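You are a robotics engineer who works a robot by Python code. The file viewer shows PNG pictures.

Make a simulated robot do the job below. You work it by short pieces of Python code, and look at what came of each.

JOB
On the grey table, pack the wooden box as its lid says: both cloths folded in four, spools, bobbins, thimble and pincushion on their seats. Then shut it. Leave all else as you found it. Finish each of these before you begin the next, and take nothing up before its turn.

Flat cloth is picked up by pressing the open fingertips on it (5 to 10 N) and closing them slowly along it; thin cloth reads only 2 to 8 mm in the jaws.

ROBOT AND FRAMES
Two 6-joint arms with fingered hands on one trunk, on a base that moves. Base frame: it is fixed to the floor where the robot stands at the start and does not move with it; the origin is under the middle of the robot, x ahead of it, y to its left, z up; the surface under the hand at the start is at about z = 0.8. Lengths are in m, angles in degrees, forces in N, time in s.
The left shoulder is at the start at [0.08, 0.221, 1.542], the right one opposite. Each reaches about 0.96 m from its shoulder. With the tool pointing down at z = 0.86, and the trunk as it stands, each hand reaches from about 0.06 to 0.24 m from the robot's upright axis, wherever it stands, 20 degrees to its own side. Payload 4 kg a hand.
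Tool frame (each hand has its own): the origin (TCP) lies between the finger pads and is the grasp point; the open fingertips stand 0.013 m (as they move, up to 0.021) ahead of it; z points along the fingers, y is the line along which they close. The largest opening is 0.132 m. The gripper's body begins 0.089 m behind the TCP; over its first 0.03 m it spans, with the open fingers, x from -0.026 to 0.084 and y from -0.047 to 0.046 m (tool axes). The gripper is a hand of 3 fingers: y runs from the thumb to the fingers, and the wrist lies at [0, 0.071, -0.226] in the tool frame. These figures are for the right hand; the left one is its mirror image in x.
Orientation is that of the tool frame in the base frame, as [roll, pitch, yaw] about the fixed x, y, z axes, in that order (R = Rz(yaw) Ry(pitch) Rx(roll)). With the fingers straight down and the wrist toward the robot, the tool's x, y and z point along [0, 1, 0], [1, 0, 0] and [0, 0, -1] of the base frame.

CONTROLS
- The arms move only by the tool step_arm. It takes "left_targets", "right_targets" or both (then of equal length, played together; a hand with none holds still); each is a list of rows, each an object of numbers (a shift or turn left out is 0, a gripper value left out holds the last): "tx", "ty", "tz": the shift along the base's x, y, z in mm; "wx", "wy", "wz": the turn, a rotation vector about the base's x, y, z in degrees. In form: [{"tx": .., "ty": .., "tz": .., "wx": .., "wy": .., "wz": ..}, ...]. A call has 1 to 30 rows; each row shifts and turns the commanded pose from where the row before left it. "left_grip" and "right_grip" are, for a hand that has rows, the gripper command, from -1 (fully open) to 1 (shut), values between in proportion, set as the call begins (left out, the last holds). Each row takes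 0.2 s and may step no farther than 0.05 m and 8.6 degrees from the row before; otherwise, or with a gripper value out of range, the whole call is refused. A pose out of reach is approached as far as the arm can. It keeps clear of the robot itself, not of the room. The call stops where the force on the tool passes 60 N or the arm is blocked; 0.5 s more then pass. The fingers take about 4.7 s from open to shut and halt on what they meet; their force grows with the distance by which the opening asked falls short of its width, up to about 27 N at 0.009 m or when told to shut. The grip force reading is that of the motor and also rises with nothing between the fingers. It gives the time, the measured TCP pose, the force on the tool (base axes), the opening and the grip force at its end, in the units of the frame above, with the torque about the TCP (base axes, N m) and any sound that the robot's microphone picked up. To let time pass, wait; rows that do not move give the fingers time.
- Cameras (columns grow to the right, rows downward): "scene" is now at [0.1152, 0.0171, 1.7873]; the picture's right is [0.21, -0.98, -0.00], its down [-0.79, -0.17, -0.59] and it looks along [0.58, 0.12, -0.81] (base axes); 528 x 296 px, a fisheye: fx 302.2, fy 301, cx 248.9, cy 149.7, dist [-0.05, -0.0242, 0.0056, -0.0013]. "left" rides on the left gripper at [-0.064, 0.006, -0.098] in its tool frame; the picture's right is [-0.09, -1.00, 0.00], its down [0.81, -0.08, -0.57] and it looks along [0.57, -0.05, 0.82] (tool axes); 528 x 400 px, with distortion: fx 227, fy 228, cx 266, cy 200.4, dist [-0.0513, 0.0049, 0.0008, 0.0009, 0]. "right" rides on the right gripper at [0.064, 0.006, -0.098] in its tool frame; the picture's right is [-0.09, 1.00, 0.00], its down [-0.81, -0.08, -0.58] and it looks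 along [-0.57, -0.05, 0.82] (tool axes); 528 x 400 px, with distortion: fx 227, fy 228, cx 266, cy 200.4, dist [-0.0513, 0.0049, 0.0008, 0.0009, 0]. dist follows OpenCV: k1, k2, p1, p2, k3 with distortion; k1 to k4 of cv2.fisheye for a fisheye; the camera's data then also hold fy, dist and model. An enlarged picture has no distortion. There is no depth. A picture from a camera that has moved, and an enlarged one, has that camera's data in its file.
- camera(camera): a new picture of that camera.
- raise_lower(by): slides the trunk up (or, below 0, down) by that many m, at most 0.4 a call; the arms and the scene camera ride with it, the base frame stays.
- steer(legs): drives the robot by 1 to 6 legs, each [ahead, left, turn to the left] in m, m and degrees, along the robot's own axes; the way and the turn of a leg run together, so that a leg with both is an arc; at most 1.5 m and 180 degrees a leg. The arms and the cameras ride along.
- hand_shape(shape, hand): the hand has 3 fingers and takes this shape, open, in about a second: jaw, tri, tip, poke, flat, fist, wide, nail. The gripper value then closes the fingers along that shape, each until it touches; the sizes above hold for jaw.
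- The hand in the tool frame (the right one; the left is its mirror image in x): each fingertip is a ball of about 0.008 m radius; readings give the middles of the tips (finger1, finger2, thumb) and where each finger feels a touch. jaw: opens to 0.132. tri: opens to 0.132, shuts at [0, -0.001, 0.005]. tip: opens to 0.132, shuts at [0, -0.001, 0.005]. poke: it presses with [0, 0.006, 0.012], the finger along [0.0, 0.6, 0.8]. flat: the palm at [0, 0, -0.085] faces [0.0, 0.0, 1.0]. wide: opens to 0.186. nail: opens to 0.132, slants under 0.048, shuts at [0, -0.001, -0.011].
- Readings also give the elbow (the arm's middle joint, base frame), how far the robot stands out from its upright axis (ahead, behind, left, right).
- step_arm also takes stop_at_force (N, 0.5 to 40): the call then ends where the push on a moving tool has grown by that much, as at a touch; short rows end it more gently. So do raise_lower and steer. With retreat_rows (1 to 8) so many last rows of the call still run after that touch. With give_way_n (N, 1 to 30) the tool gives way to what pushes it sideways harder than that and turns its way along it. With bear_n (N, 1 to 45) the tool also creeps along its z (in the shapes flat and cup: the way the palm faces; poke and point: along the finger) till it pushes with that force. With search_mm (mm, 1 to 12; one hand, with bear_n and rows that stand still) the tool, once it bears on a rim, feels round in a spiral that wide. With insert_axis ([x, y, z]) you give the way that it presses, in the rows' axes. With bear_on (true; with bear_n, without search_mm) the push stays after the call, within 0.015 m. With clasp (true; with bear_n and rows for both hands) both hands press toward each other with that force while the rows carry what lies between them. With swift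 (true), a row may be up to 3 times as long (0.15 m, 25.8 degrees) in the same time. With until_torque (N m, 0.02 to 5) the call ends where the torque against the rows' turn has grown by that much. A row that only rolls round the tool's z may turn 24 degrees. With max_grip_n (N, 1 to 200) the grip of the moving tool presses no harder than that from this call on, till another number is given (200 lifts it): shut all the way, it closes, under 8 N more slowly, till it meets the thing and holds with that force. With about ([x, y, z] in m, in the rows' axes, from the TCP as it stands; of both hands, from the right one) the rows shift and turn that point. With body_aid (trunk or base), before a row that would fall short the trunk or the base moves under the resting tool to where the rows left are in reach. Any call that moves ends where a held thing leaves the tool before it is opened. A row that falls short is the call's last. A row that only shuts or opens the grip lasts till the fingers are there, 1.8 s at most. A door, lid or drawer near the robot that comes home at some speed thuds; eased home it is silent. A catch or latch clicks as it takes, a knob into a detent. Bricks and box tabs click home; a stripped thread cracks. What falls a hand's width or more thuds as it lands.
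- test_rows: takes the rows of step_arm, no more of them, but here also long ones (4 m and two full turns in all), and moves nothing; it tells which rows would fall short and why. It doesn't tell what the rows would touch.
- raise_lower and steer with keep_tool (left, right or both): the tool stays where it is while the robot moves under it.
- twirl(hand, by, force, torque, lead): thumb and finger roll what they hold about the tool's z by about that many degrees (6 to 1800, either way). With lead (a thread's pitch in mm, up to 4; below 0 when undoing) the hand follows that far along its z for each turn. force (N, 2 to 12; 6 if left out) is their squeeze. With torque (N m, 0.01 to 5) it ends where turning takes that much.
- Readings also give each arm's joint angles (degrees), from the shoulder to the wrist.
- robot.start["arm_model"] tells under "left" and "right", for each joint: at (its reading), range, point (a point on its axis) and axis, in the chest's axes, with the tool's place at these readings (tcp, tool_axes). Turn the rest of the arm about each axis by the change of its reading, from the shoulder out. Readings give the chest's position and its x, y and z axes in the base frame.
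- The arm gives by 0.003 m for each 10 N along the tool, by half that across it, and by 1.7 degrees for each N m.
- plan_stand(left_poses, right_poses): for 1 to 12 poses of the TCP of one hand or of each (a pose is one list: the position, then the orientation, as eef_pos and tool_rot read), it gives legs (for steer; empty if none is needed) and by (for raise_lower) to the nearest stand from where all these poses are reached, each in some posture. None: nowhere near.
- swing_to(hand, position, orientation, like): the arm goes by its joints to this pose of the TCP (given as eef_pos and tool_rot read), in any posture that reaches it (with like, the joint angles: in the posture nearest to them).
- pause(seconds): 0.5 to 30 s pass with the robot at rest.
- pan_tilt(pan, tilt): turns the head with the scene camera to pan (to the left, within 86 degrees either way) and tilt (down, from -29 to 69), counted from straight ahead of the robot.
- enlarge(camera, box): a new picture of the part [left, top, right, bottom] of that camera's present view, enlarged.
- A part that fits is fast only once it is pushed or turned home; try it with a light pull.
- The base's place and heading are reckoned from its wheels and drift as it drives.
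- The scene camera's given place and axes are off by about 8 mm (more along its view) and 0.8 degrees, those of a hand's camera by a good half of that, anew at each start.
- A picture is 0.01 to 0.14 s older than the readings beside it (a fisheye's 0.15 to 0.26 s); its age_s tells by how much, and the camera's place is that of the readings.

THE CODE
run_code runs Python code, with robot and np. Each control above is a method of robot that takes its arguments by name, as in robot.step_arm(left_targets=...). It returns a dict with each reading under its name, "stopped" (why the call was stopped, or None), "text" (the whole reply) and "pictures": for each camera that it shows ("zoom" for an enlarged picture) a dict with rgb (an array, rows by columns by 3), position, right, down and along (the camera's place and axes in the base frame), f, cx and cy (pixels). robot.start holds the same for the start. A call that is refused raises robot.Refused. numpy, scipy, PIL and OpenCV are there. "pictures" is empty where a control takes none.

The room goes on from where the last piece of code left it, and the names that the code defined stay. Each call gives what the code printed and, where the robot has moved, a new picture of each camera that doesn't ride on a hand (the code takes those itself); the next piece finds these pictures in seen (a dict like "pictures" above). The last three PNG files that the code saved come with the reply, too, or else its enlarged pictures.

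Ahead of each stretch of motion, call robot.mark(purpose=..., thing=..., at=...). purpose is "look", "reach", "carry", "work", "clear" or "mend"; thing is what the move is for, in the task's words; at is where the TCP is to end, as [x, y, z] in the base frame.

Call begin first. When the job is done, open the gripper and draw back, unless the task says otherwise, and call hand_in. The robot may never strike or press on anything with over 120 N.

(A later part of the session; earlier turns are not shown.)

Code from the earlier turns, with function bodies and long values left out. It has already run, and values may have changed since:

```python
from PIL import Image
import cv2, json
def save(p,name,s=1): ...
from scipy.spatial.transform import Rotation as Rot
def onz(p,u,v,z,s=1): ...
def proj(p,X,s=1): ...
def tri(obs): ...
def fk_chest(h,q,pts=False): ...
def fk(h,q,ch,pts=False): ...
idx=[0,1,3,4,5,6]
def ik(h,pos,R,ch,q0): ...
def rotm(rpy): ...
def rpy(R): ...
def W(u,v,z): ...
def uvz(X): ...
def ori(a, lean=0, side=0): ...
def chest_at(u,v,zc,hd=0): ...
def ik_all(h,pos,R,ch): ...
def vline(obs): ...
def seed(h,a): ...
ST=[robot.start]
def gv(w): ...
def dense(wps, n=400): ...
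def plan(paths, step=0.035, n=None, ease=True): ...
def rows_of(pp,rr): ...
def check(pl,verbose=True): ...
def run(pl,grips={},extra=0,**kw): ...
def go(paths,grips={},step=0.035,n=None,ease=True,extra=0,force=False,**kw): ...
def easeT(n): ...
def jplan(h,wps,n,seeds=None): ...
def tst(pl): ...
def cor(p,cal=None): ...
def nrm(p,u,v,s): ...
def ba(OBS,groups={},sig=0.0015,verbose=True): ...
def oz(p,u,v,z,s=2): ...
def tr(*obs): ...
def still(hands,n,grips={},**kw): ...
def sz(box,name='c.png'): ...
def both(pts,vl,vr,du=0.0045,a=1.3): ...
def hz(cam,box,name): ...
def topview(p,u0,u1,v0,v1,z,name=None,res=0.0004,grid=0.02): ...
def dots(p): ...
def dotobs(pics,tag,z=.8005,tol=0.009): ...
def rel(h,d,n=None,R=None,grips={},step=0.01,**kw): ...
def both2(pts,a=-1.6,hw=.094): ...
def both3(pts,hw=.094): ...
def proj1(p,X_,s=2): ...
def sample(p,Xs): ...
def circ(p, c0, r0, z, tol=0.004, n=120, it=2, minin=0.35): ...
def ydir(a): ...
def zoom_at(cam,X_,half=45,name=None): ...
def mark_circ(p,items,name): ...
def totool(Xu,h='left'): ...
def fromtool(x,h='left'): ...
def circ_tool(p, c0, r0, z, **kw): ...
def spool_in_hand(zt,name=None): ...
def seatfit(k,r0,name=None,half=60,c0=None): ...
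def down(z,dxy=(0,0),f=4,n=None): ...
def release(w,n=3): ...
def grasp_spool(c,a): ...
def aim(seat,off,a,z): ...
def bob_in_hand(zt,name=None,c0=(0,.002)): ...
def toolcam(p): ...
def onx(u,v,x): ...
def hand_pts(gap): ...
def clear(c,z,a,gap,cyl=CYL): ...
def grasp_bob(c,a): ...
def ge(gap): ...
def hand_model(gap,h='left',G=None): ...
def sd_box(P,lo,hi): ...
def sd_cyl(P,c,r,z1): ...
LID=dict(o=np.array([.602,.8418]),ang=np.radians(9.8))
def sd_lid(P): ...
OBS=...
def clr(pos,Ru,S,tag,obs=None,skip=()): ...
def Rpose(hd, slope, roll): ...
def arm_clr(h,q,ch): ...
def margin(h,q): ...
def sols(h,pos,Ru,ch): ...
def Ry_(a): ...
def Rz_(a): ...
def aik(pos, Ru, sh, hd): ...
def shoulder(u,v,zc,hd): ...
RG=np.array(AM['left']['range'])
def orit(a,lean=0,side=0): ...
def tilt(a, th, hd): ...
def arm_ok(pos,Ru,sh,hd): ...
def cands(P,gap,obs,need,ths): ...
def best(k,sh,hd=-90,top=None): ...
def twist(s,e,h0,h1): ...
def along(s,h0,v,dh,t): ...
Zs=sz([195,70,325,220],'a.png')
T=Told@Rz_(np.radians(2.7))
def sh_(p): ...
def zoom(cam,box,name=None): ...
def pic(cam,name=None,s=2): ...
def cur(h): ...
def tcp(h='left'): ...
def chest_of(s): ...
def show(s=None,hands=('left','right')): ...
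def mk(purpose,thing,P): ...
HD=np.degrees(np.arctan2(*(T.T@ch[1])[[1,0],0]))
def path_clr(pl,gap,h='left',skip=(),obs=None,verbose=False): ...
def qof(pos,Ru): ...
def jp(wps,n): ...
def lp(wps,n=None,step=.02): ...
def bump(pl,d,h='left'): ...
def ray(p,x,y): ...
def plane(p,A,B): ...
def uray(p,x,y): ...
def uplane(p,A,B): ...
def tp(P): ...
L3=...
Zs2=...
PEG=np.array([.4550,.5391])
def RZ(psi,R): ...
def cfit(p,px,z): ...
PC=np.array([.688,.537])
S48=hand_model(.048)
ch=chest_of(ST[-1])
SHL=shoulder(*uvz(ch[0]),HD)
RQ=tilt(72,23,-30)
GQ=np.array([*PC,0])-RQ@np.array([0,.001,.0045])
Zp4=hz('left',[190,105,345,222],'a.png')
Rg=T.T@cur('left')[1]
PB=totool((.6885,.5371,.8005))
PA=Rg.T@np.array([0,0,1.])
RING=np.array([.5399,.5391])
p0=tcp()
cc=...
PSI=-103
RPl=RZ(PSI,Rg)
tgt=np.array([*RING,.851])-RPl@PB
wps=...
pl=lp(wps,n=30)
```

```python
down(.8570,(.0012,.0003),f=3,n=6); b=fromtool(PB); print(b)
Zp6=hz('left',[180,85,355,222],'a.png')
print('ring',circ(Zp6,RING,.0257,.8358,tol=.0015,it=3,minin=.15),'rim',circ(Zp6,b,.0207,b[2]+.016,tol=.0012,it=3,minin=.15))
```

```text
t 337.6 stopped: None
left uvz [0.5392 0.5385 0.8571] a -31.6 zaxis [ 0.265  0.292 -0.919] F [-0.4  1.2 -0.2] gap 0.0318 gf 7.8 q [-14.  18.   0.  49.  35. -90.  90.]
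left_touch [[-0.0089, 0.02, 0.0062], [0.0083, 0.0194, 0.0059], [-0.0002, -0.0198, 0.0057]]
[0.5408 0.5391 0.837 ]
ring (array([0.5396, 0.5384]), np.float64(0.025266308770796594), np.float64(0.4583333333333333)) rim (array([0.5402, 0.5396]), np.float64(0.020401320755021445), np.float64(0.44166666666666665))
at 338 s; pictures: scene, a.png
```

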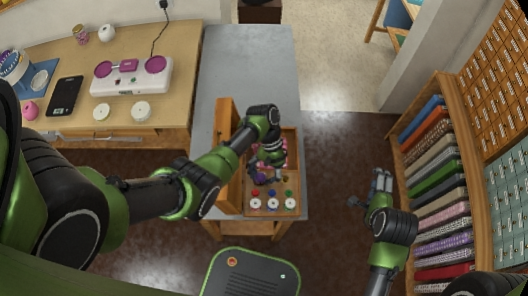

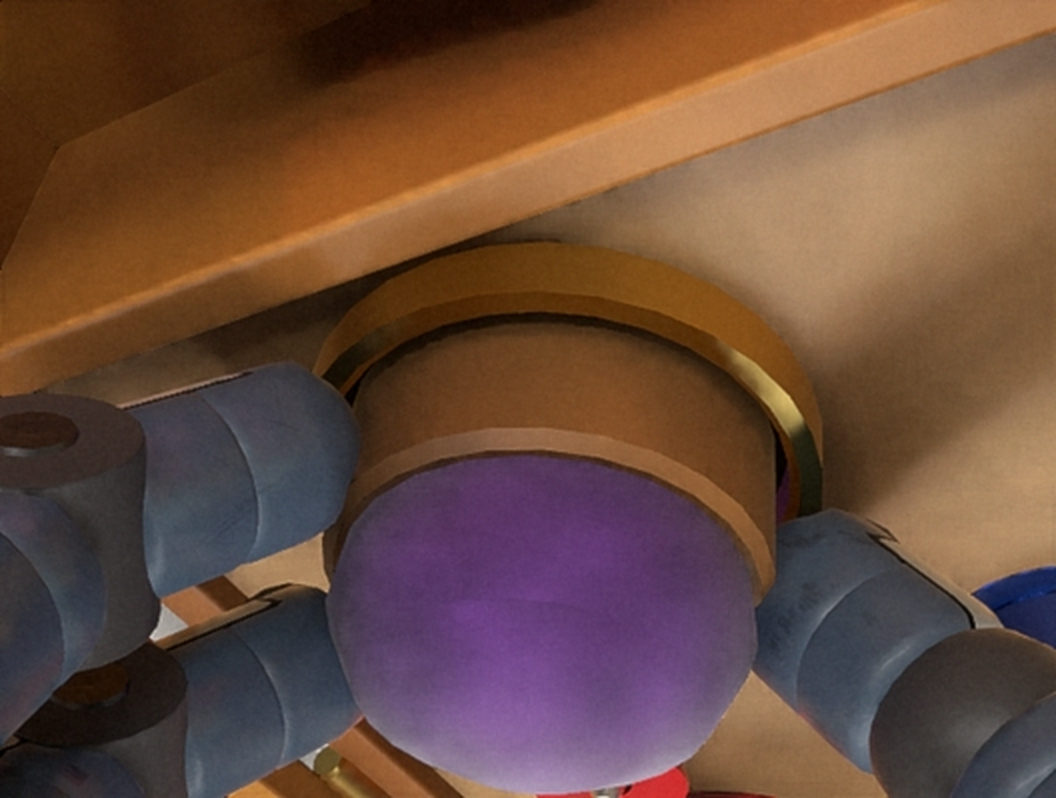

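```python
mk('clear','pincushion',tcp()+[-.01,-.01,.05]); release(.046,3)
Zp7=hz('left',[180,85,355,222],'a.png')
Zh=sz([200,115,250,165],'b.png')
e1=np.array([np.cos(LID['ang']),0,-np.sin(LID['ang'])]); e2=np.array([np.sin(LID['ang']),0,np.cos(LID['ang'])])
print('hinge on z=.841',[np.round(oz(Zs,x,y,.841),4) for x,y in ((416,408),(415,470),(406,797),(405,870))])
print('hinge from hand cam',np.round(oz(L3,241,372,.841),4),np.round(oz(Zp6,328,762,.841),4), tr((Zs,406,797),(Zp6,326,760)))
def onplane(p,x,y,n,c):
    a_,d_=uray(p,x,y); return a_+d_*(c-n@a_)/(n@d_)
ctop=e2@np.array([.679,0,1.019])
print('posts',[np.round(onplane(p,x,y,e2,ctop),4) for p,x,y in ((Zs,247,362),(Zs,236,522),(Zs2,682,601),(Zs2,667,815))])
print('face corners',[np.round(onplane(Zs,x,y,e2,ctop),4) for x,y in ((153,853),(295,850),(210,107),(327,96))])
for d in (.02,.025,.03): print(d,[np.round(onplane(p,x,y,e2,ctop+d),4) for p,x,y in ((Zs,229,355),(Zs,220,480),(Zs2,657,590),(Zs2,648,755))])
```

```text
t 339.2 stopped: None
left uvz [0.5392 0.5385 0.857 ] a -31.6 zaxis [ 0.265  0.292 -0.919] F [-0.2  1.1  0.1] gap 0.0465 gf 0.1 q [-14.  18.   0.  49.  35. -90.  90.]
hinge on z=.841 [array([0.5955, 0.3855, 0.841 ]), array([0.5953, 0.4197, 0.841 ]), array([0.596 , 0.5849, 0.841 ]), array([0.5958, 0.6187, 0.841 ])]
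hinge from hand cam [0.5961 0.5856 0.841 ] [0.5947 0.5797 0.841 ] (array([0.597 , 0.5835, 0.8383]), array([1., 1.]))
posts [array([0.6568, 0.4653, 1.0228]), array([0.6572, 0.535 , 1.0228]), array([0.658 , 0.465 , 1.0226]), array([0.6584, 0.5349, 1.0226])]
face corners [array([0.6797, 0.6635, 1.0189]), array([0.6286, 0.6643, 1.0277]), array([0.6796, 0.3398, 1.0189]), array([0.6298, 0.3403, 1.0275])]
0.02 [array([0.6613, 0.4735, 1.0423]), array([0.6616, 0.527 , 1.0423]), array([0.6628, 0.4726, 1.0421]), array([0.6622, 0.5257, 1.0422])]
0.025 [array([0.6606, 0.4766, 1.0475]), array([0.6609, 0.5297, 1.0475]), array([0.6621, 0.4756, 1.0473]), array([0.6615, 0.5283, 1.0474])]
0.03 [array([0.6599, 0.4796, 1.0527]), array([0.6601, 0.5323, 1.0527]), array([0.6614, 0.4787, 1.0525]), array([0.6607, 0.5309, 1.0526])]
at 339 s; pictures: scene, a.png, b.png
```

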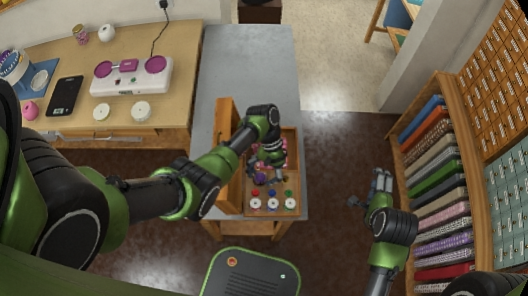

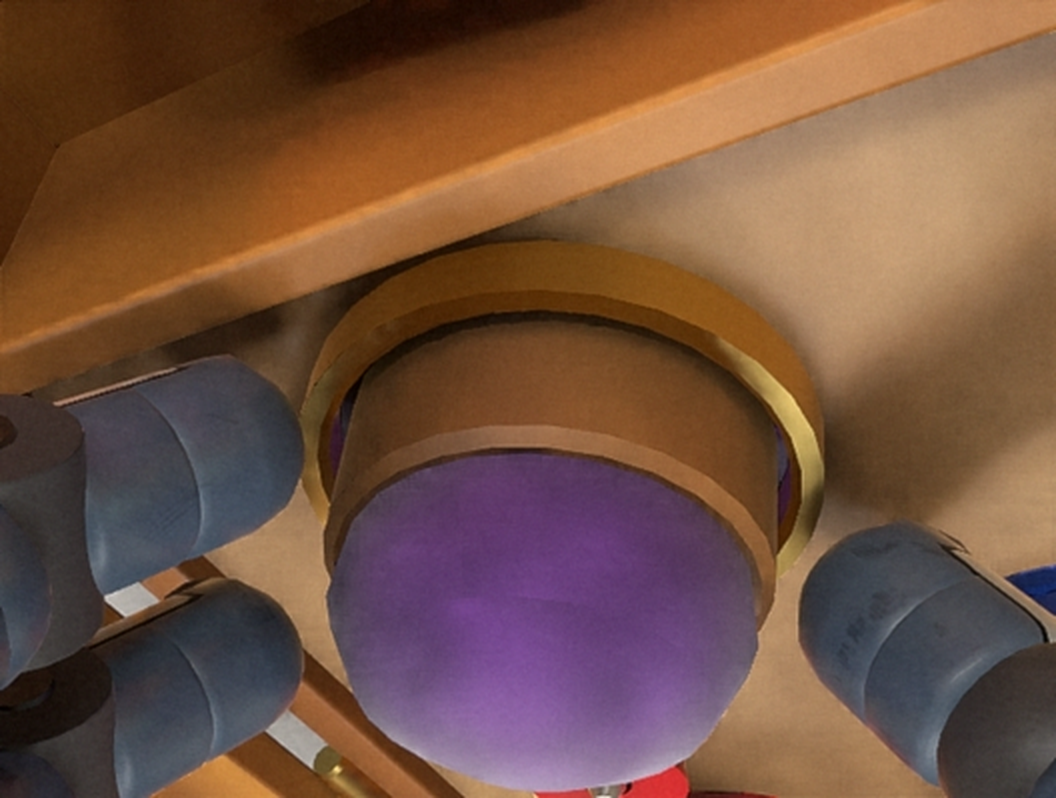

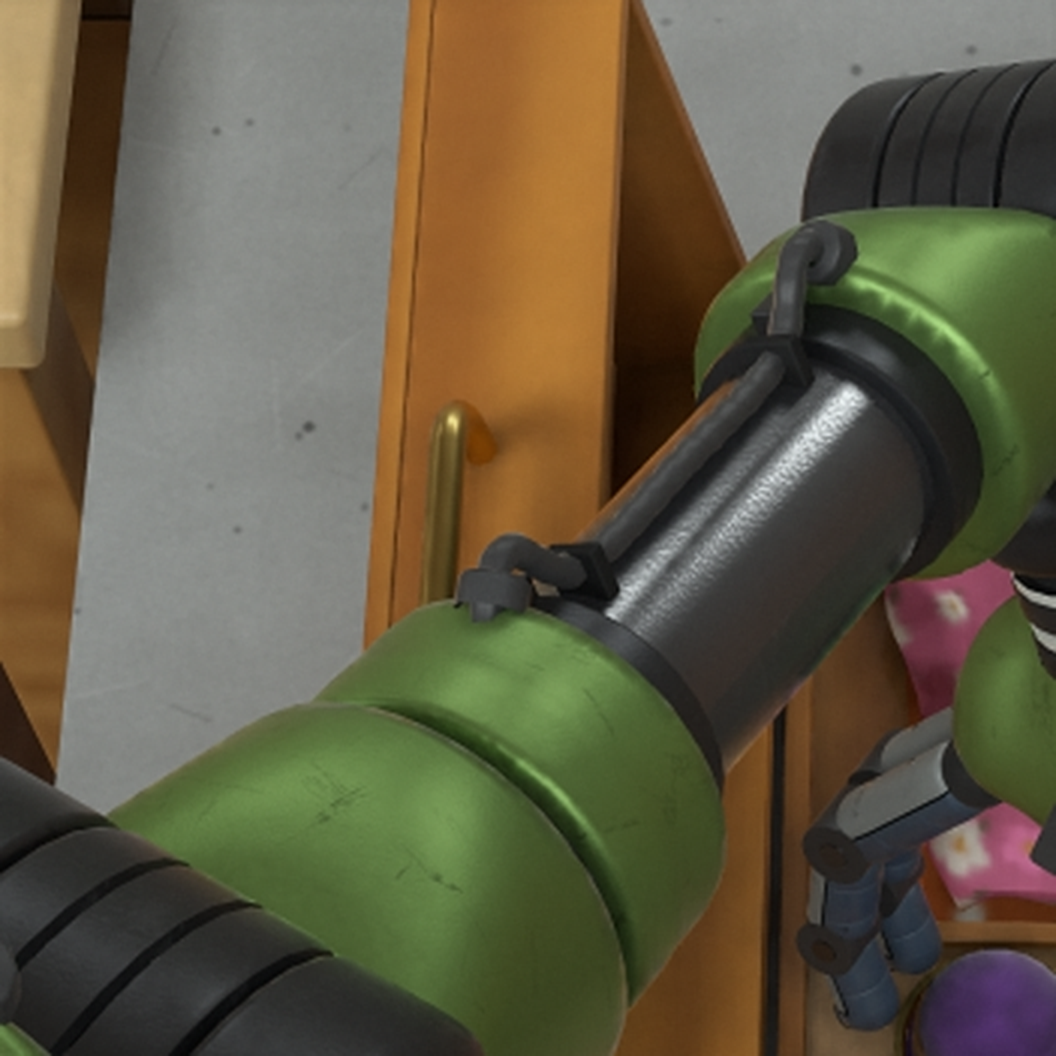

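```python
HG=np.array([.596,.500,.8405]); BAR=np.array([.6615,.500,1.0435]); RAD=np.hypot(*(BAR-HG)[[0,2]]); A0=np.degrees(np.arctan2(*(BAR-HG)[[0,2]])); print(RAD,A0)
def barpos(ph): a=np.radians(A0-ph); return HG+RAD*np.array([np.sin(a),0,np.cos(a)])
def Rhand(al,flip=False):
    # hand body direction at angle al from the vertical toward +u; y toward +u at al=0 (flip: toward -u)
    a=np.radians(al); z=-np.array([np.sin(a),0,np.cos(a)]); y=np.array([np.cos(a),0,-np.sin(a)])*(-1 if flip else 1); return np.stack([np.cross(y,z),y,z],1)
MV=np.diag([1,-1,1.]); MX=np.diag([-1,1,1.])
def arm_q(h,pos,Ru,cu,hd):
    if h=='right': pos,Ru,cu,hd=MV@pos,MV@Ru@MX,MV@np.array(cu),-hd
    o=aik(pos,Ru,shoulder(*cu,hd),hd)
    if not o: return None
    return o[0][0] if o[0][0][5]<0 else o[1][0]
cu=uvz(chest_of(ST[-1])[0]); print(cu)
print('check right',np.round(arm_q('right',tcp('right'),T.T@cur('right')[1],cu,HD)),ST[-1]['right_joint angles'])
for h in ('left','right'):
  for flip in (False,True):
    for du in ((0,-.12,-.2) if h=='left' else (0,)):
      for zc in (1.58,1.5,1.42):
        for r0,r1 in ((-18,20),(-18,35),(0,20)):
            qs=[]
            for ph in np.linspace(0,100,11):
                al=A0-ph+r0+(r1-r0)*ph/100; qs.append(arm_q(h,barpos(ph),Rhand(al,flip),(cu[0]+du,cu[1],zc),HD))
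            if any(q is None for q in qs): continue
            qs=np.array(qs); m=min(np.minimum(qs-RG[:,0],RG[:,1]-qs)[:,idx].min(),qs[:,3].min()-10); jump=np.abs(np.diff(qs,axis=0)).max()
            if m>4 and jump<40: print(h,flip,du,zc,(r0,r1),'m %.0f jump %.0f'%(m,jump),np.round(qs[0]),np.round(qs[-1]))
```

```text
0.2133055320426548 17.88281978088841
[0.5759 0.9673 1.5815]
check right [  0. -32.   0. 132.  -0. -79.   0.] [0.3, -32.4, 0.0, 132.8, 0.0, -78.3, 0.1]
right True 0 1.42 (-18, 35) m 6 jump 14 [ -45.   29.    0.   95.   35. -100.  132.] [   4.   20.    0.   58.   82. -109.   76.]
at 339 s; pictures: none, as the robot has not moved
```

```python
def arcq(h,flip,c,r0,r1,be0=0,be1=0,n=11):
    qs=[]
    for ph in np.linspace(0,100,n):
        al=A0-ph+r0+(r1-r0)*ph/100; be=be0+(be1-be0)*ph/100
        Ru=Rhand(al,flip); Ru=Rot.from_rotvec(Rhand(al)[:,1]*np.radians(-be)).as_matrix()@Ru
        qs.append(arm_q(h,barpos(ph),Ru,c,HD))
    return qs
print(np.round(Rot.from_rotvec(Rhand(0)[:,1]*np.radians(-20)).as_matrix()@Rhand(0),2))
for h,flip,c in (('left',False,(cu[0]-.2,cu[1],1.5)),('left',True,(cu[0]-.2,cu[1],1.5)),('right',False,(cu[0],cu[1],1.5)),('right',True,(cu[0],cu[1],1.5))):
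    print(h,flip,[None if q is None else np.round(q[idx]).astype(int).tolist() for q in arcq(h,flip,c,-18,25,n=5)])
R_=[]
for h in ('left','right'):
  for flip in (False,True):
    for du in (0,-.1,-.2,.1,.2):
      for zc in (1.58,1.52,1.46,1.40):
        for r0,r1 in ((-18,18),(-25,25),(-10,25),(-25,10),(0,0)):
          for be0,be1 in ((0,0),(15,15),(15,0),(0,15),(-15,-15),(-15,0),(0,-15)):
            qs=arcq(h,flip,(cu[0]+du,cu[1],zc),r0,r1,be0,be1,7)
            if any(q is None for q in qs): continue
            qs=np.array(qs); m=min(np.minimum(qs-RG[:,0],RG[:,1]-qs)[:,idx].min(),qs[:,3].min()-10); jump=np.abs(np.diff(qs,axis=0)).max()
            if m>5 and jump<50: R_.append((abs(du),-round(m),h,flip,du,zc,(r0,r1),(be0,be1),np.round(qs[0][idx]).tolist(),np.round(qs[-1][idx]).tolist()))
R_.sort(key=lambda x:x[:2])
for d in (0,.1,.2): [print(x[1:]) for x in [y for y in R_ if y[0]==d][:10]]
print([x[1:8] for x in R_ if x[7]==(0,0)])
```

```text
[[ 0.    1.    0.  ]
 [ 0.94  0.   -0.34]
 [-0.34  0.   -0.94]]
left False [[43, 3, 117, 48, -129, 92], [19, -1, 126, 31, -122, 104], [-5, 0, 118, 12, -113, 116], [-21, 6, 97, -2, -104, 126], [-28, 16, 63, -12, -92, 136]]
left True [[20, -3, 124, -43, -111, -114], [-4, -1, 118, -63, -121, -104], [-21, 6, 99, -75, -130, -92], [-30, 18, 64, -72, -134, -72], None]
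right False [[-57, 37, 66, -37, -126, -66], [-44, 25, 91, -28, -125, -77], [-28, 16, 98, -12, -115, -84], [-13, 12, 89, 3, -101, -93], [-3, 16, 63, 17, -84, -106]]
right True [[-45, 24, 88, 35, -90, 125], [-29, 16, 97, 53, -94, 116], [-13, 12, 91, 70, -98, 101], [0, 16, 67, 81, -105, 81], None]
(-11, 'right', True, 0, 1.4, (-25, 25), (15, 15), [-45.0, 21.0, 109.0, 33.0, -90.0, 126.0], [8.0, 12.0, 65.0, 95.0, -104.0, 71.0])
(-11, 'right', True, 0, 1.4, (-25, 25), (0, 15), [-42.0, 28.0, 98.0, 42.0, -98.0, 133.0], [8.0, 12.0, 65.0, 95.0, -104.0, 71.0])
(-11, 'right', True, 0, 1.4, (-10, 25), (15, 15), [-51.0, 26.0, 103.0, 19.0, -99.0, 127.0], [8.0, 12.0, 65.0, 95.0, -104.0, 71.0])
(-10, 'right', True, 0, 1.46, (-25, 25), (15, 15), [-45.0, 16.0, 104.0, 33.0, -83.0, 121.0], [8.0, 17.0, 46.0, 92.0, -105.0, 57.0])
(-10, 'right', True, 0, 1.46, (-25, 25), (0, 15), [-42.0, 24.0, 94.0, 41.0, -92.0, 127.0], [8.0, 17.0, 46.0, 92.0, -105.0, 57.0])
(-10, 'right', True, 0, 1.46, (-10, 25), (15, 15), [-51.0, 21.0, 99.0, 19.0, -91.0, 124.0], [8.0, 17.0, 46.0, 92.0, -105.0, 57.0])
(-10, 'right', True, 0, 1.46, (-10, 25), (0, 15), [-48.0, 29.0, 88.0, 27.0, -99.0, 130.0], [8.0, 17.0, 46.0, 92.0, -105.0, 57.0])
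(-9, 'right', True, 0, 1.4, (-10, 25), (0, 15), [-48.0, 33.0, 93.0, 28.0, -106.0, 134.0], [8.0, 12.0, 65.0, 95.0, -104.0, 71.0])
(-8, 'right', True, 0, 1.4, (-18, 18), (15, 15), [-48.0, 23.0, 107.0, 26.0, -95.0, 127.0], [9.0, 14.0, 57.0, 100.0, -107.0, 68.0])
(-8, 'right', True, 0, 1.4, (-18, 18), (0, 15), [-45.0, 30.0, 96.0, 35.0, -102.0, 134.0], [9.0, 14.0, 57.0, 100.0, -107.0, 68.0])
(-24, 'right', True, -0.1, 1.4, (-25, 25), (15, 15), [-55.0, 28.0, 97.0, 27.0, -83.0, 131.0], [-5.0, 6.0, 72.0, 98.0, -91.0, 71.0])
(-24, 'right', True, -0.1, 1.4, (-25, 25), (0, 15), [-51.0, 35.0, 86.0, 37.0, -89.0, 135.0], [-5.0, 6.0, 72.0, 98.0, -91.0, 71.0])
(-24, 'right', True, -0.1, 1.4, (-10, 25), (15, 15), [-60.0, 34.0, 89.0, 15.0, -91.0, 132.0], [-5.0, 6.0, 72.0, 98.0, -91.0, 71.0])
(-22, 'right', True, -0.1, 1.46, (-25, 25), (15, 15), [-55.0, 24.0, 92.0, 27.0, -75.0, 127.0], [-5.0, 11.0, 55.0, 97.0, -93.0, 58.0])
(-22, 'right', True, -0.1, 1.46, (-25, 25), (0, 15), [-51.0, 31.0, 81.0, 37.0, -83.0, 130.0], [-5.0, 11.0, 55.0, 97.0, -93.0, 58.0])
(-22, 'right', True, -0.1, 1.46, (-10, 25), (15, 15), [-60.0, 31.0, 84.0, 15.0, -83.0, 129.0], [-5.0, 11.0, 55.0, 97.0, -93.0, 58.0])
(-22, 'right', True, -0.1, 1.46, (-10, 25), (0, 15), [-56.0, 38.0, 73.0, 24.0, -89.0, 134.0], [-5.0, 11.0, 55.0, 97.0, -93.0, 58.0])
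(-21, 'right', True, -0.1, 1.4, (-18, 18), (15, 15), [-57.0, 31.0, 93.0, 21.0, -87.0, 131.0], [-4.0, 8.0, 65.0, 104.0, -94.0, 67.0])
(-21, 'right', True, -0.1, 1.4, (-18, 18), (0, 15), [-53.0, 38.0, 82.0, 31.0, -93.0, 136.0], [-4.0, 8.0, 65.0, 104.0, -94.0, 67.0])
(-18, 'right', True, -0.1, 1.4, (-10, 25), (0, 15), [-56.0, 41.0, 77.0, 24.0, -96.0, 137.0], [-5.0, 6.0, 72.0, 98.0, -91.0, 71.0])
(-37, 'right', True, -0.2, 1.4, (-25, 25), (15, 15), [-63.0, 38.0, 80.0, 22.0, -73.0, 134.0], [-19.0, 5.0, 74.0, 101.0, -78.0, 69.0])
(-35, 'right', True, -0.2, 1.46, (-25, 25), (15, 15), [-63.0, 35.0, 74.0, 23.0, -66.0, 131.0], [-19.0, 9.0, 57.0, 103.0, -80.0, 57.0])
(-35, 'right', True, -0.2, 1.46, (-25, 25), (0, 15), [-59.0, 42.0, 62.0, 35.0, -72.0, 131.0], [-19.0, 9.0, 57.0, 103.0, -80.0, 57.0])
(-35, 'right', True, -0.2, 1.46, (-10, 25), (15, 15), [-66.0, 43.0, 63.0, 12.0, -73.0, 134.0], [-19.0, 9.0, 57.0, 103.0, -80.0, 57.0])
(-34, 'right', True, -0.2, 1.46, (-10, 25), (0, 15), [-63.0, 52.0, 47.0, 22.0, -76.0, 135.0], [-19.0, 9.0, 57.0, 103.0, -80.0, 57.0])
(-34, 'right', True, -0.2, 1.4, (-18, 18), (15, 15), [-65.0, 41.0, 75.0, 17.0, -77.0, 135.0], [-18.0, 7.0, 67.0, 108.0, -81.0, 64.0])
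(-34, 'right', True, -0.2, 1.4, (-25, 25), (0, 15), [-59.0, 45.0, 68.0, 33.0, -79.0, 136.0], [-19.0, 5.0, 74.0, 101.0, -78.0, 69.0])
(-32, 'right', True, -0.2, 1.4, (-10, 25), (15, 15), [-66.0, 45.0, 68.0, 11.0, -81.0, 135.0], [-19.0, 5.0, 74.0, 101.0, -78.0, 69.0])
(-31, 'right', True, -0.2, 1.4, (-18, 18), (0, 15), [-61.0, 49.0, 62.0, 28.0, -82.0, 137.0], [-18.0, 7.0, 67.0, 108.0, -81.0, 64.0])
(-29, 'right', True, -0.2, 1.46, (-18, 18), (15, 15), [-65.0, 38.0, 70.0, 18.0, -69.0, 132.0], [-18.0, 13.0, 47.0, 110.0, -86.0, 51.0])
[(-13, 'right', True, -0.1, 1.4, (-25, 25), (0, 0)), (-13, 'right', True, -0.1, 1.4, (-10, 25), (0, 0)), (-12, 'right', True, -0.1, 1.46, (-25, 25), (0, 0)), (-12, 'right', True, -0.1, 1.46, (-10, 25), (0, 0)), (-10, 'right', True, -0.1, 1.4, (-18, 18), (0, 0)), (-25, 'right', True, -0.2, 1.4, (-25, 25), (0, 0)), (-25, 'right', True, -0.2, 1.4, (-10, 25), (0, 0)), (-23, 'right', True, -0.2, 1.46, (-25, 25), (0, 0)), (-23, 'right', True, -0.2, 1.46, (-10, 25), (0, 0)), (-21, 'right', True, -0.2, 1.4, (-18, 18), (0, 0)), (-15, 'right', True, -0.2, 1.4, (-25, 10), (0, 0)), (-6, 'right', True, -0.2, 1.46, (-18, 18), (0, 0))]
at 339 s; pictures: none, as the robot has not moved
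```

```python
for zc in (1.45,1.43,1.41):
  for r in ((-18,28,5,12),(-18,28,0,12),(-15,25,8,14)):
    qs=arcq('right',True,(cu[0],cu[1],zc),*r)
    if any(q is None for q in qs): print(zc,r,None); continue
    qs=np.array(qs); print(zc,r,np.round(qs.min(0)),np.round(qs.max(0)))
def Rarc(ph,r0=-18,r1=28,be0=0,be1=12):
    al=A0-ph+r0+(r1-r0)*ph/100; be=be0+(be1-be0)*(ph/100)**2
    return Rot.from_rotvec(Rhand(al)[:,1]*np.radians(-be)).as_matrix()@Rhand(al,True)
DZ=.15; OBS['pin']=lambda P:sd_cyl(P,RING,.021,.873)
p0=tcp(); R0=T.T@cur('left')[1]
wl=[(p0+[-.004,-.004,.04],R0),(np.array([.54,.56,1.0]),tilt(-25,15,-125)),(np.array([.62,.60,1.10]),tilt(-10,8,-100)),(np.array([.76,.62,1.13]),tilt(5,0,0)),(np.array([.92,.62,1.14]),tilt(25,0,0))]
N=28; pL=lp(wl,n=N)
hovR=BAR+np.array([0,0,.045+DZ]); RR=Rarc(0); qR=arm_q('right',hovR,RR,cu,HD); print(qR)
pR=jplan('right',[(W(*hovR),T@RR)],N-6,seeds=[qR])
pR=(np.r_[np.repeat(pR[0][:1],6,0),pR[0]],Rot.from_matrix(np.r_[np.repeat(pR[1].as_matrix()[:1],6,0),pR[1].as_matrix()]))
pl={'left':pL['left'],'right':pR}
path_clr(pl,.047,'left'); path_clr(pl,.03,'right')
def body(h,p_,r_,q,gap):
    S,_=hand_model(gap,h); B=np.c_[uvz(p_)+S[:,:3]@(T.T@r_).T,S[:,3]]; pts=[uvz(x) for x in fk(h,q,ch,True)[2]]
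    ex=[(*(pts[3]*(1-s)+pts[5]*s),.06) for s in np.linspace(0,1,7)]; return np.r_[B,ex]
ch=chest_of(ST[-1]); qq={h:np.array(ST[-1][h+'_joint angles']) for h in pl}; md=[]
for i in range(N+1):
    B={}
    for h in pl:
        qq[h],e=ik(h,pl[h][0][i],pl[h][1][i].as_matrix(),ch,qq[h]); B[h]=body(h,pl[h][0][i],pl[h][1][i].as_matrix(),qq[h],.04)
    md.append((np.linalg.norm(B['left'][:,None,:3]-B['right'][None,:,:3],axis=2)-B['left'][:,None,3]-B['right'][None,:,3]).min())
print(np.round(md,2)); print(np.round([uvz(x) for x in pR[0][6::4]],2)); ok=check(pl) and tst(pl)
```

```text
1.45 (-18, 28, 5, 12) [ -46.    8.    0.   52.   32. -105.   62.] [  7.  24.   0. 108.  89. -94. 128.]
1.45 (-18, 28, 0, 12) [ -45.    9.    0.   52.   35. -105.   62.] [  7.  27.   0. 105.  89. -96. 130.]
1.45 (-15, 25, 8, 14) [ -48.    6.    0.   49.   28. -105.   60.] [  8.  24.   0. 110.  92. -93. 127.]
1.43 (-18, 28, 5, 12) [ -46.    8.    0.   58.   32. -105.   67.] [  7.  26.   0. 110.  90. -96. 129.]
1.43 (-18, 28, 0, 12) [ -45.    9.    0.   58.   35. -105.   67.] [  7.  28.   0. 107.  90. -99. 131.]
1.43 (-15, 25, 8, 14) [ -48.    7.    0.   56.   28. -105.   65.] [  8.  25.   0. 112.  93. -95. 128.]
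1.41 (-18, 28, 5, 12) [ -46.    8.    0.   64.   32. -105.   71.] [  7.  27.   0. 111.  91. -98. 131.]
1.41 (-18, 28, 0, 12) [ -45.    9.    0.   64.   35. -105.   71.] [   7.   29.    0.  109.   91. -100.  133.]
1.41 (-15, 25, 8, 14) [ -48.    7.    0.   62.   28. -105.   69.] [  8.  27.   0. 113.  94. -96. 130.]
[ -44.6743   31.2986    0.       96.699    35.7018 -103.4612  134.6402]
hand ((0.0018, 'box', 'f'), 0) arm ((0.039, 'lid'), 0) max step 0.029 3.3
hand ((0.1272, 'lid', 'th'), 23) arm ((0.249, 'lid'), 25) max step 0.038 6.1
[0.22 0.22 0.22 0.22 0.22 0.22 0.2  0.18 0.16 0.15 0.14 0.13 0.14 0.15 0.16 0.17 0.18 0.19 0.2  0.21 0.21 0.21 0.21 0.21 0.2  0.19 0.19 0.18 0.18]
[[0.24 0.63 1.1 ]
 [0.26 0.58 1.1 ]
 [0.31 0.51 1.1 ]
 [0.41 0.46 1.12]
 [0.53 0.46 1.16]
 [0.64 0.49 1.22]]
left n 28 max err 60.0 qmin [ -13.  -24.    0.   47.   35. -115.   90.] qmax [ 60.  19.   0. 141.  45. -89. 118.]
right n 28 max err 0.0 qmin [ -45.  -32.    0.   97.   -0. -103.    0.] qmax [  0.  32.   0. 132.  36. -79. 135.]
at 339 s; pictures: none, as the robot has not moved
```

```python
wl=[(p0+[-.004,-.004,.04],R0),(np.array([.545,.565,1.01]),RZ(-78,Rg)),(np.array([.63,.60,1.095]),tilt(24,18,-75)),(np.array([.77,.60,1.115]),tilt(45,10,-40)),(np.array([.93,.60,1.12]),tilt(62,0,0))]
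pl={'left':lp(wl,n=N)['left'],'right':pR}; path_clr(pl,.047,'left')
qq={h:np.array(ST[-1][h+'_joint angles']) for h in pl}; md=[]
for i in range(N+1):
    B={}
    for h in pl:
        qq[h],e=ik(h,pl[h][0][i],pl[h][1][i].as_matrix(),ch,qq[h]); B[h]=body(h,pl[h][0][i],pl[h][1][i].as_matrix(),qq[h],.04)
    md.append((np.linalg.norm(B['left'][:,None,:3]-B['right'][None,:,:3],axis=2)-B['left'][:,None,3]-B['right'][None,:,3]).min())
print('apart',round(min(md),3))
if min(md)>.06 and check(pl) and tst(pl):
    mk('reach','lid handle',BAR); run(pl,{'right':gv(.028)})
    Zf=sz([205,110,315,225],'a.png'); Rr=pic('right','r.png')
```

```text
hand ((0.0018, 'box', 'f'), 0) arm ((0.039, 'lid'), 0) max step 0.030 5.3
apart 0.141
left n 28 max err 0.0 qmin [ -13.  -21.    0.   47.   35. -105.   90.] qmax [ 65.  19.   0. 137.  42. -89. 143.]
right n 28 max err 0.0 qmin [ -45.  -32.    0.   97.   -0. -103.    0.] qmax [  0.  32.   0. 132.  36. -79. 135.]
every row is in reach
t 346.3 stopped: None
left uvz [0.9297 0.5999 1.1197] a 62.0 zaxis [ 0.004  0.004 -1.   ] F [-0.2 -0.2 -0.9] gap 0.0467 gf 0.1 q [  66.  -15.    0.  135.   40. -105.  118.]
right uvz [0.6618 0.5002 1.2388] a 179.8 zaxis [ 0.     0.002 -1.   ] F [-0.4  0.2 -0.7] gap 0.027 gf 0.1 q [ -45.   31.    0.   98.   35. -104.  136.]
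at 346 s; pictures: scene, a.png, r.png
```

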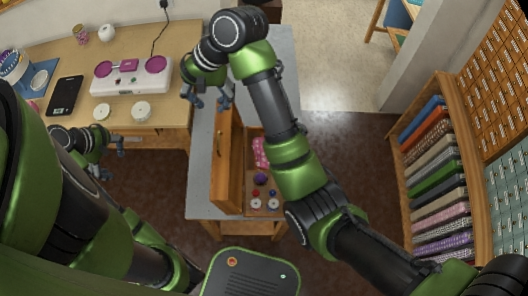

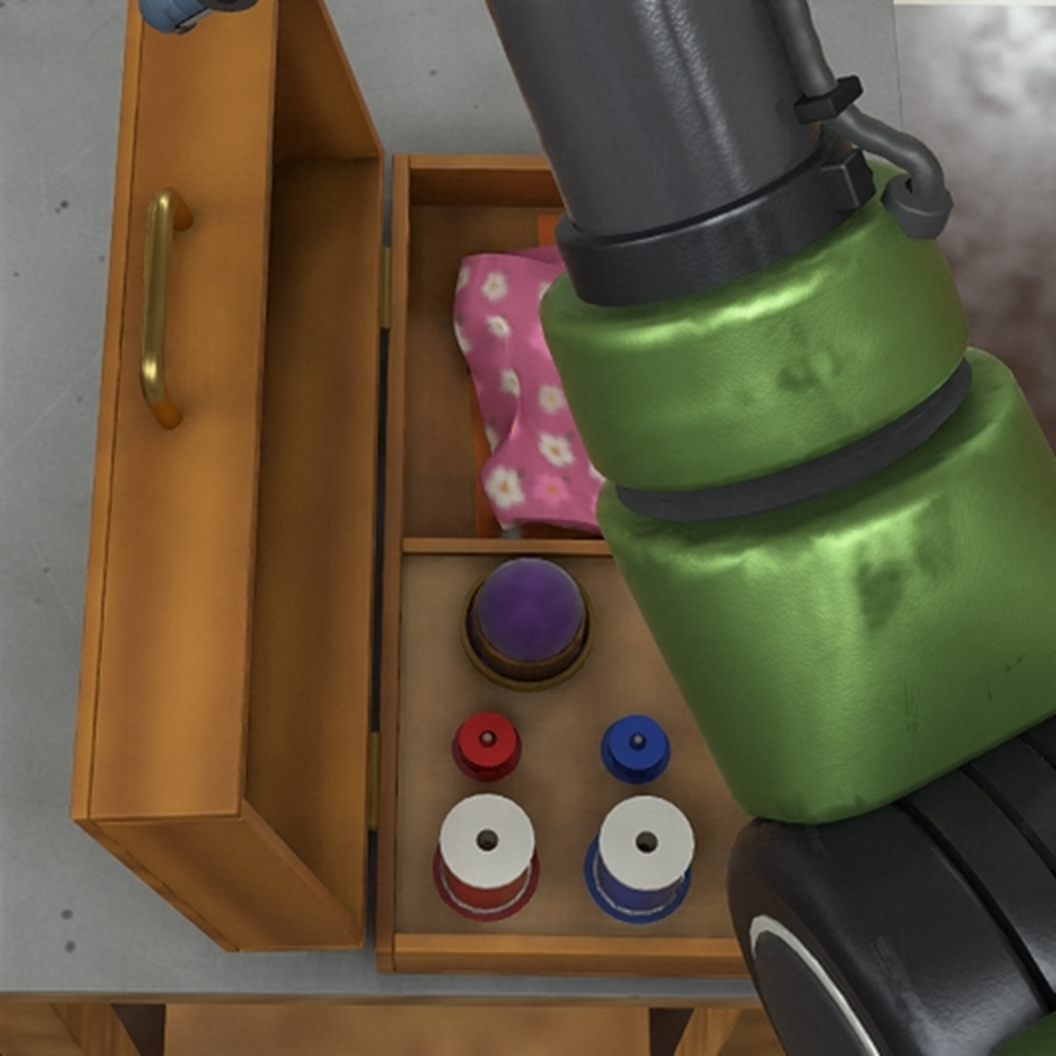

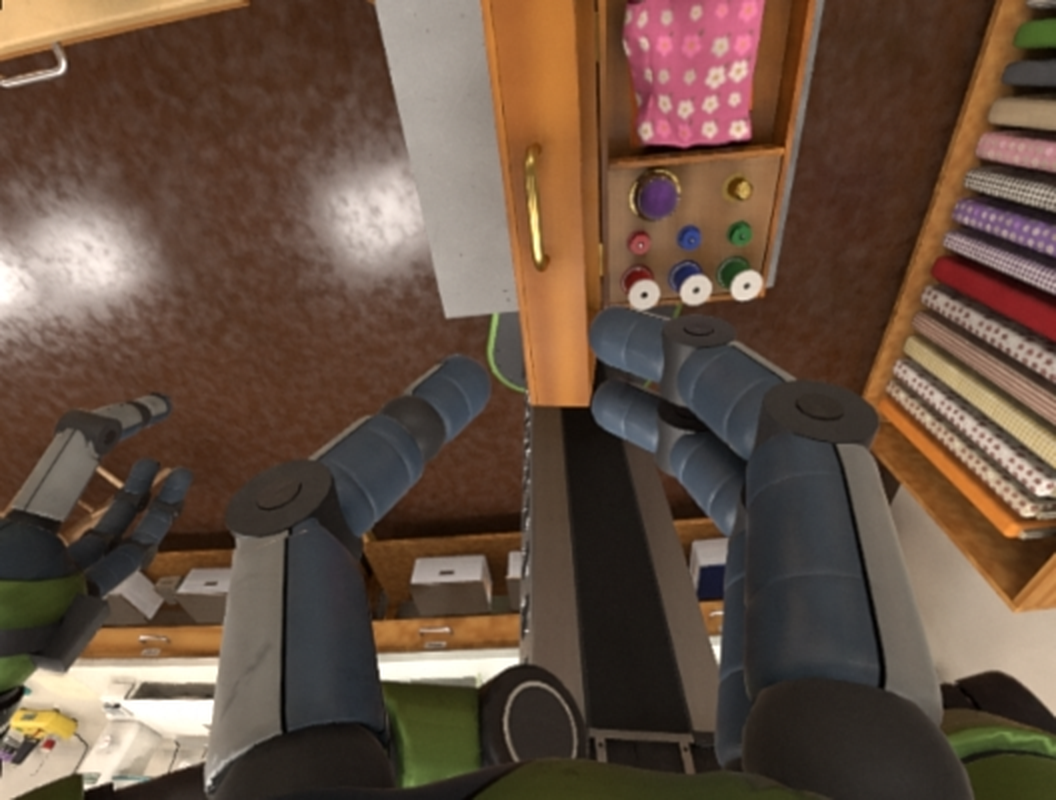

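```python
Zk=hz('right',[290,60,410,160],'a.png'); H1=hz('right',[225,62,315,145],'b.png')
for nm,c,r,z in (('pin',RING,.0257,.8405),('thimble',PEG,.009,.8545),('red b',(.5555,.587),.0103,.8472),('blue b',(.4999,.5861),.0103,.8472),('green b',(.4455,.5866),.0103,.8472),('red s',(.5546,.6315),.0165,.877),('blue s',(.4995,.6313),.0165,.877),('green s',(.4448,.631),.0165,.877)):
    print(nm,circ(Zk,c,r,z,tol=.003,it=2,minin=.25))
mk('reach','lid handle',BAR)
ST.append(robot.raise_lower(by=-DZ)); show()
H2=hz('right',[205,85,325,215],'c.png')
```

```text
pin (array([0.5392, 0.5394]), np.float64(0.024455211017911798), np.float64(0.675))
thimble (array([0.4537, 0.5399]), np.float64(0.008967918460803742), np.float64(0.9333333333333333))
red b (array([0.5556, 0.5867]), np.float64(0.010355181500830752), np.float64(0.925))
blue b (array([0.5005, 0.5872]), np.float64(0.010390901091134334), np.float64(0.9166666666666666))
green b (array([0.446 , 0.5877]), np.float64(0.010320840815573124), np.float64(0.95))
red s (array([0.556 , 0.6322]), np.float64(0.016601873300805186), np.float64(0.8))
blue s (array([0.5002, 0.6323]), np.float64(0.016569272353670998), np.float64(0.75))
green s (array([0.4459, 0.6321]), np.float64(0.016613392786960352), np.float64(0.775))
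t 348.6 stopped: None
left uvz [0.9297 0.6002 0.9703] a 61.9 zaxis [ 0.006  0.003 -1.   ] F [ 0.8  0.1 -0.5] gap 0.0467 gf 0.1 q [  66.  -15.    0.  135.   40. -105.  118.]
right uvz [0.662  0.5004 1.0892] a 179.8 zaxis [ 0.     0.002 -1.   ] F [-0.3  0.1  0.6] gap 0.027 gf 0.0 q [ -45.   31.    0.   98.   35. -104.  136.]
at 349 s; pictures: scene, a.png, b.png, c.png
```

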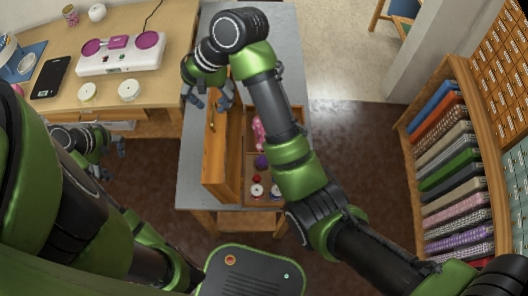

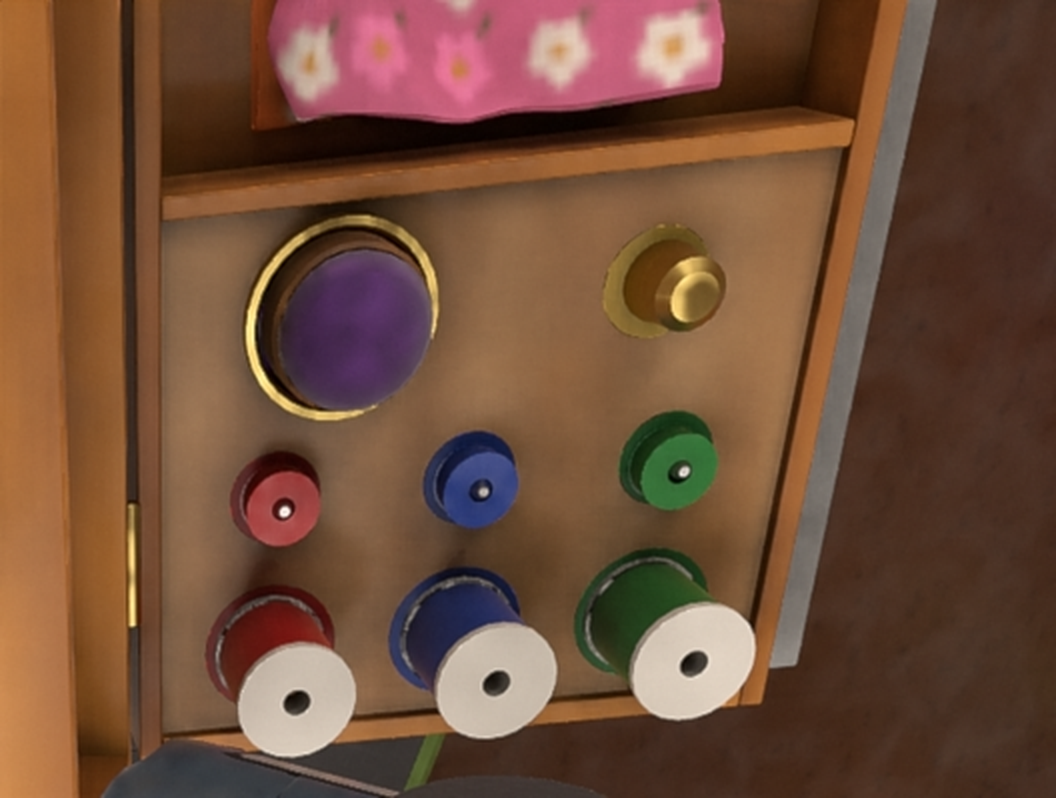

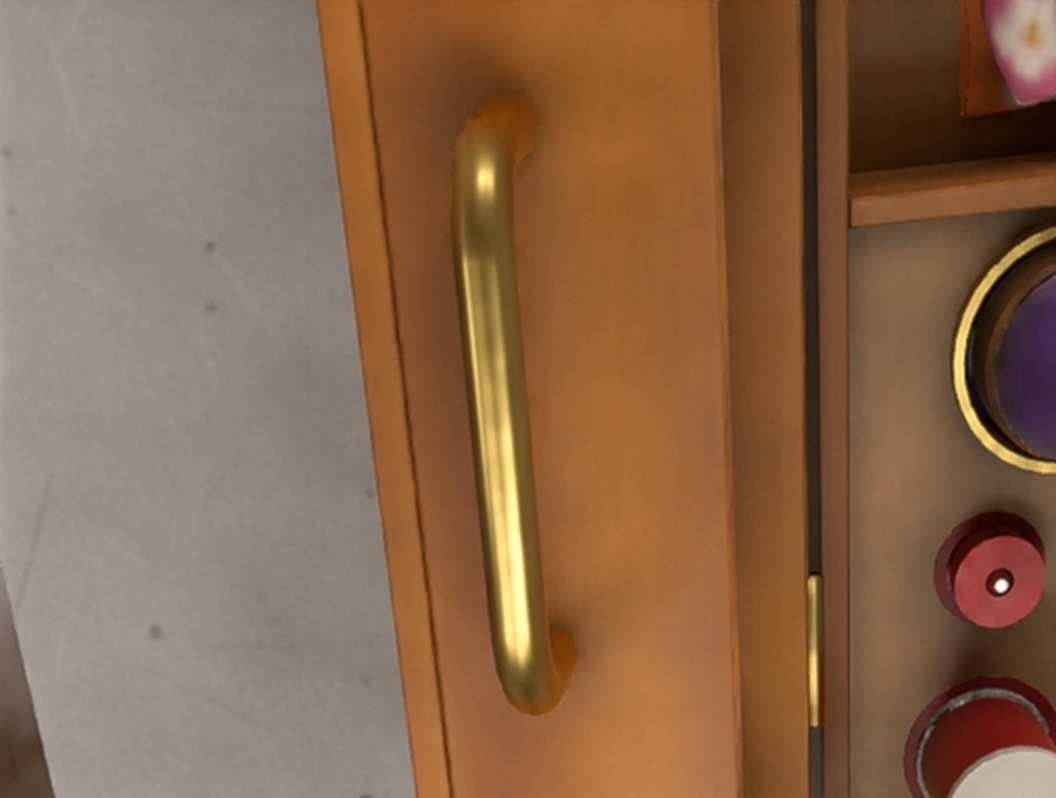

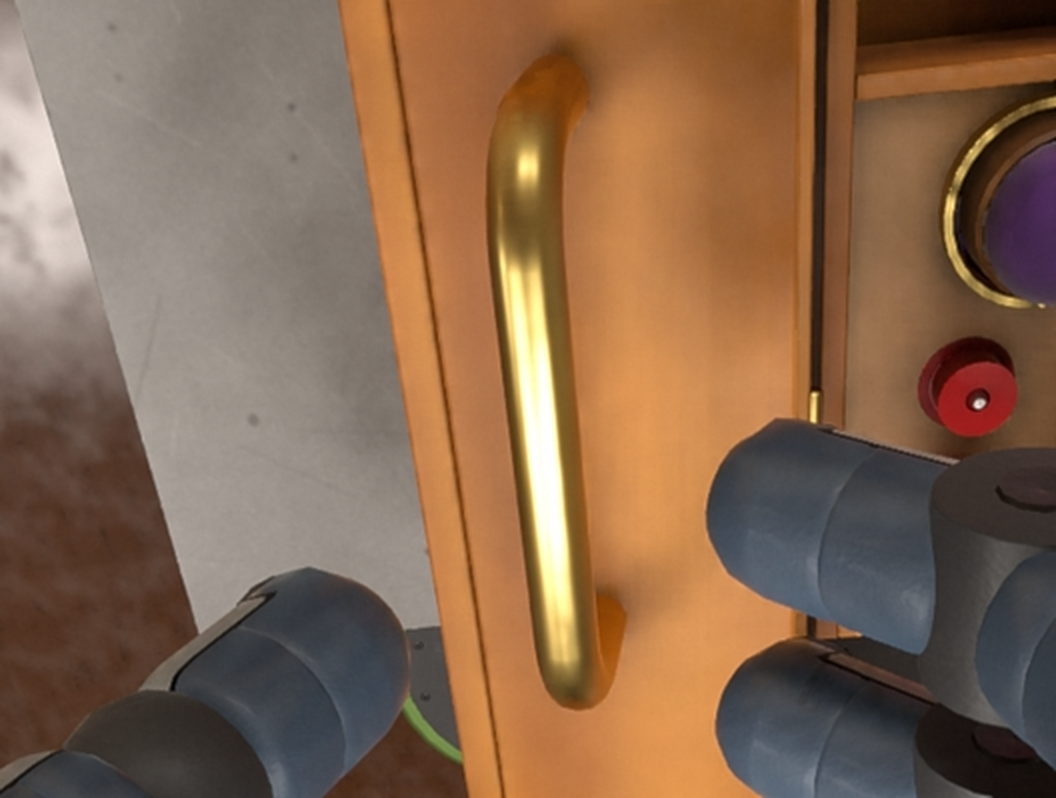

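```python
print('posts',tr((H1,509,122),(H2,553,90)),tr((H1,551,655),(H2,598,622)))
print('hinge end',tr((H1,814,576),(H2,816,392)),tr((Zs,406,797),(H1,814,576)),tr((Zs,405,870),(H1,815,726)))
for z in (1.040,1.0435,1.047,1.05):
    o=[]
    for p,A_,B_ in ((H1,(463,330),(520,330)),(H1,(484,550),(539,550)),(H2,(499,330),(570,330)),(H2,(525,560),(589,560))):
        a_,b_=oz(p,*A_,z),oz(p,*B_,z); o.append('%.4f %.3f d%.4f'%((a_[0]+b_[0])/2,a_[1],abs(a_[0]-b_[0])))
    print(z,o,'scene',np.round(oz(Zf,157,290,z),4))
# far corner of the handle: tangent sight lines in the two views and the scene
print('far end',tr((H1,533,714),(H2,577,709)))
def handle_pts(d,rc=.012):
    c=np.array([.6575,.5,1.0228]); P_=[]
    for s in (-1,1):
        for t in np.linspace(0,d-rc,4): P_.append(c+[0,s*.035,0]+e2*t)
        for a in np.linspace(0,np.pi/2,6): P_.append(c+[0,s*(.035-rc+rc*np.cos(a)),0]+e2*(d-rc+rc*np.sin(a)))
    for v in np.linspace(-.023,.023,7): P_.append(c+[0,v,0]+e2*d)
    return P_
ims=[]
for p in (H2,Zf):
    im=cv2.resize(np.ascontiguousarray(p['rgb']).astype(np.uint8),None,fx=2,fy=2,interpolation=cv2.INTER_CUBIC)
    for d,col in ((.021,(0,255,255)),(.026,(255,0,0))):
        for P_ in handle_pts(d): uv=proj1(p,P_); cv2.circle(im,(int(round(uv[0])),int(round(uv[1]))),2 if p is H2 else 1,col,-1)
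    ims.append(im)
Image.fromarray(np.concatenate([ims[0][:792,400:750],cv2.resize(ims[1][170:434,100:230],None,fx=3,fy=3)],1)).save('a.png')
```

```text
posts (array([0.6583, 0.4645, 1.0279]), array([0.2, 0.2])) (array([0.6588, 0.5348, 1.0263]), array([0.1, 0.1]))
hinge end (array([0.5972, 0.5828, 0.8412]), array([0.1, 0.1])) (array([0.5965, 0.5839, 0.8374]), array([0.3, 0.3])) (array([0.5966, 0.6188, 0.8404]), array([0.8, 0.8]))
1.04 ['0.6627 0.486 d0.0074', '0.6628 0.515 d0.0076', '0.6629 0.487 d0.0080', '0.6632 0.516 d0.0080'] scene [0.6624 0.4986 1.04  ]
1.0435 ['0.6626 0.486 d0.0074', '0.6627 0.514 d0.0075', '0.6628 0.485 d0.0078', '0.6630 0.514 d0.0078'] scene [0.662  0.5003 1.0435]
1.047 ['0.6626 0.485 d0.0073', '0.6627 0.513 d0.0074', '0.6627 0.484 d0.0076', '0.6629 0.512 d0.0076'] scene [0.6616 0.502  1.047 ]
1.05 ['0.6625 0.485 d0.0072', '0.6626 0.512 d0.0074', '0.6626 0.483 d0.0075', '0.6628 0.511 d0.0075'] scene [0.6612 0.5034 1.05  ]
far end (array([0.6622, 0.5374, 1.0433]), array([0.3, 0.3]))
at 349 s; pictures: a.png
```

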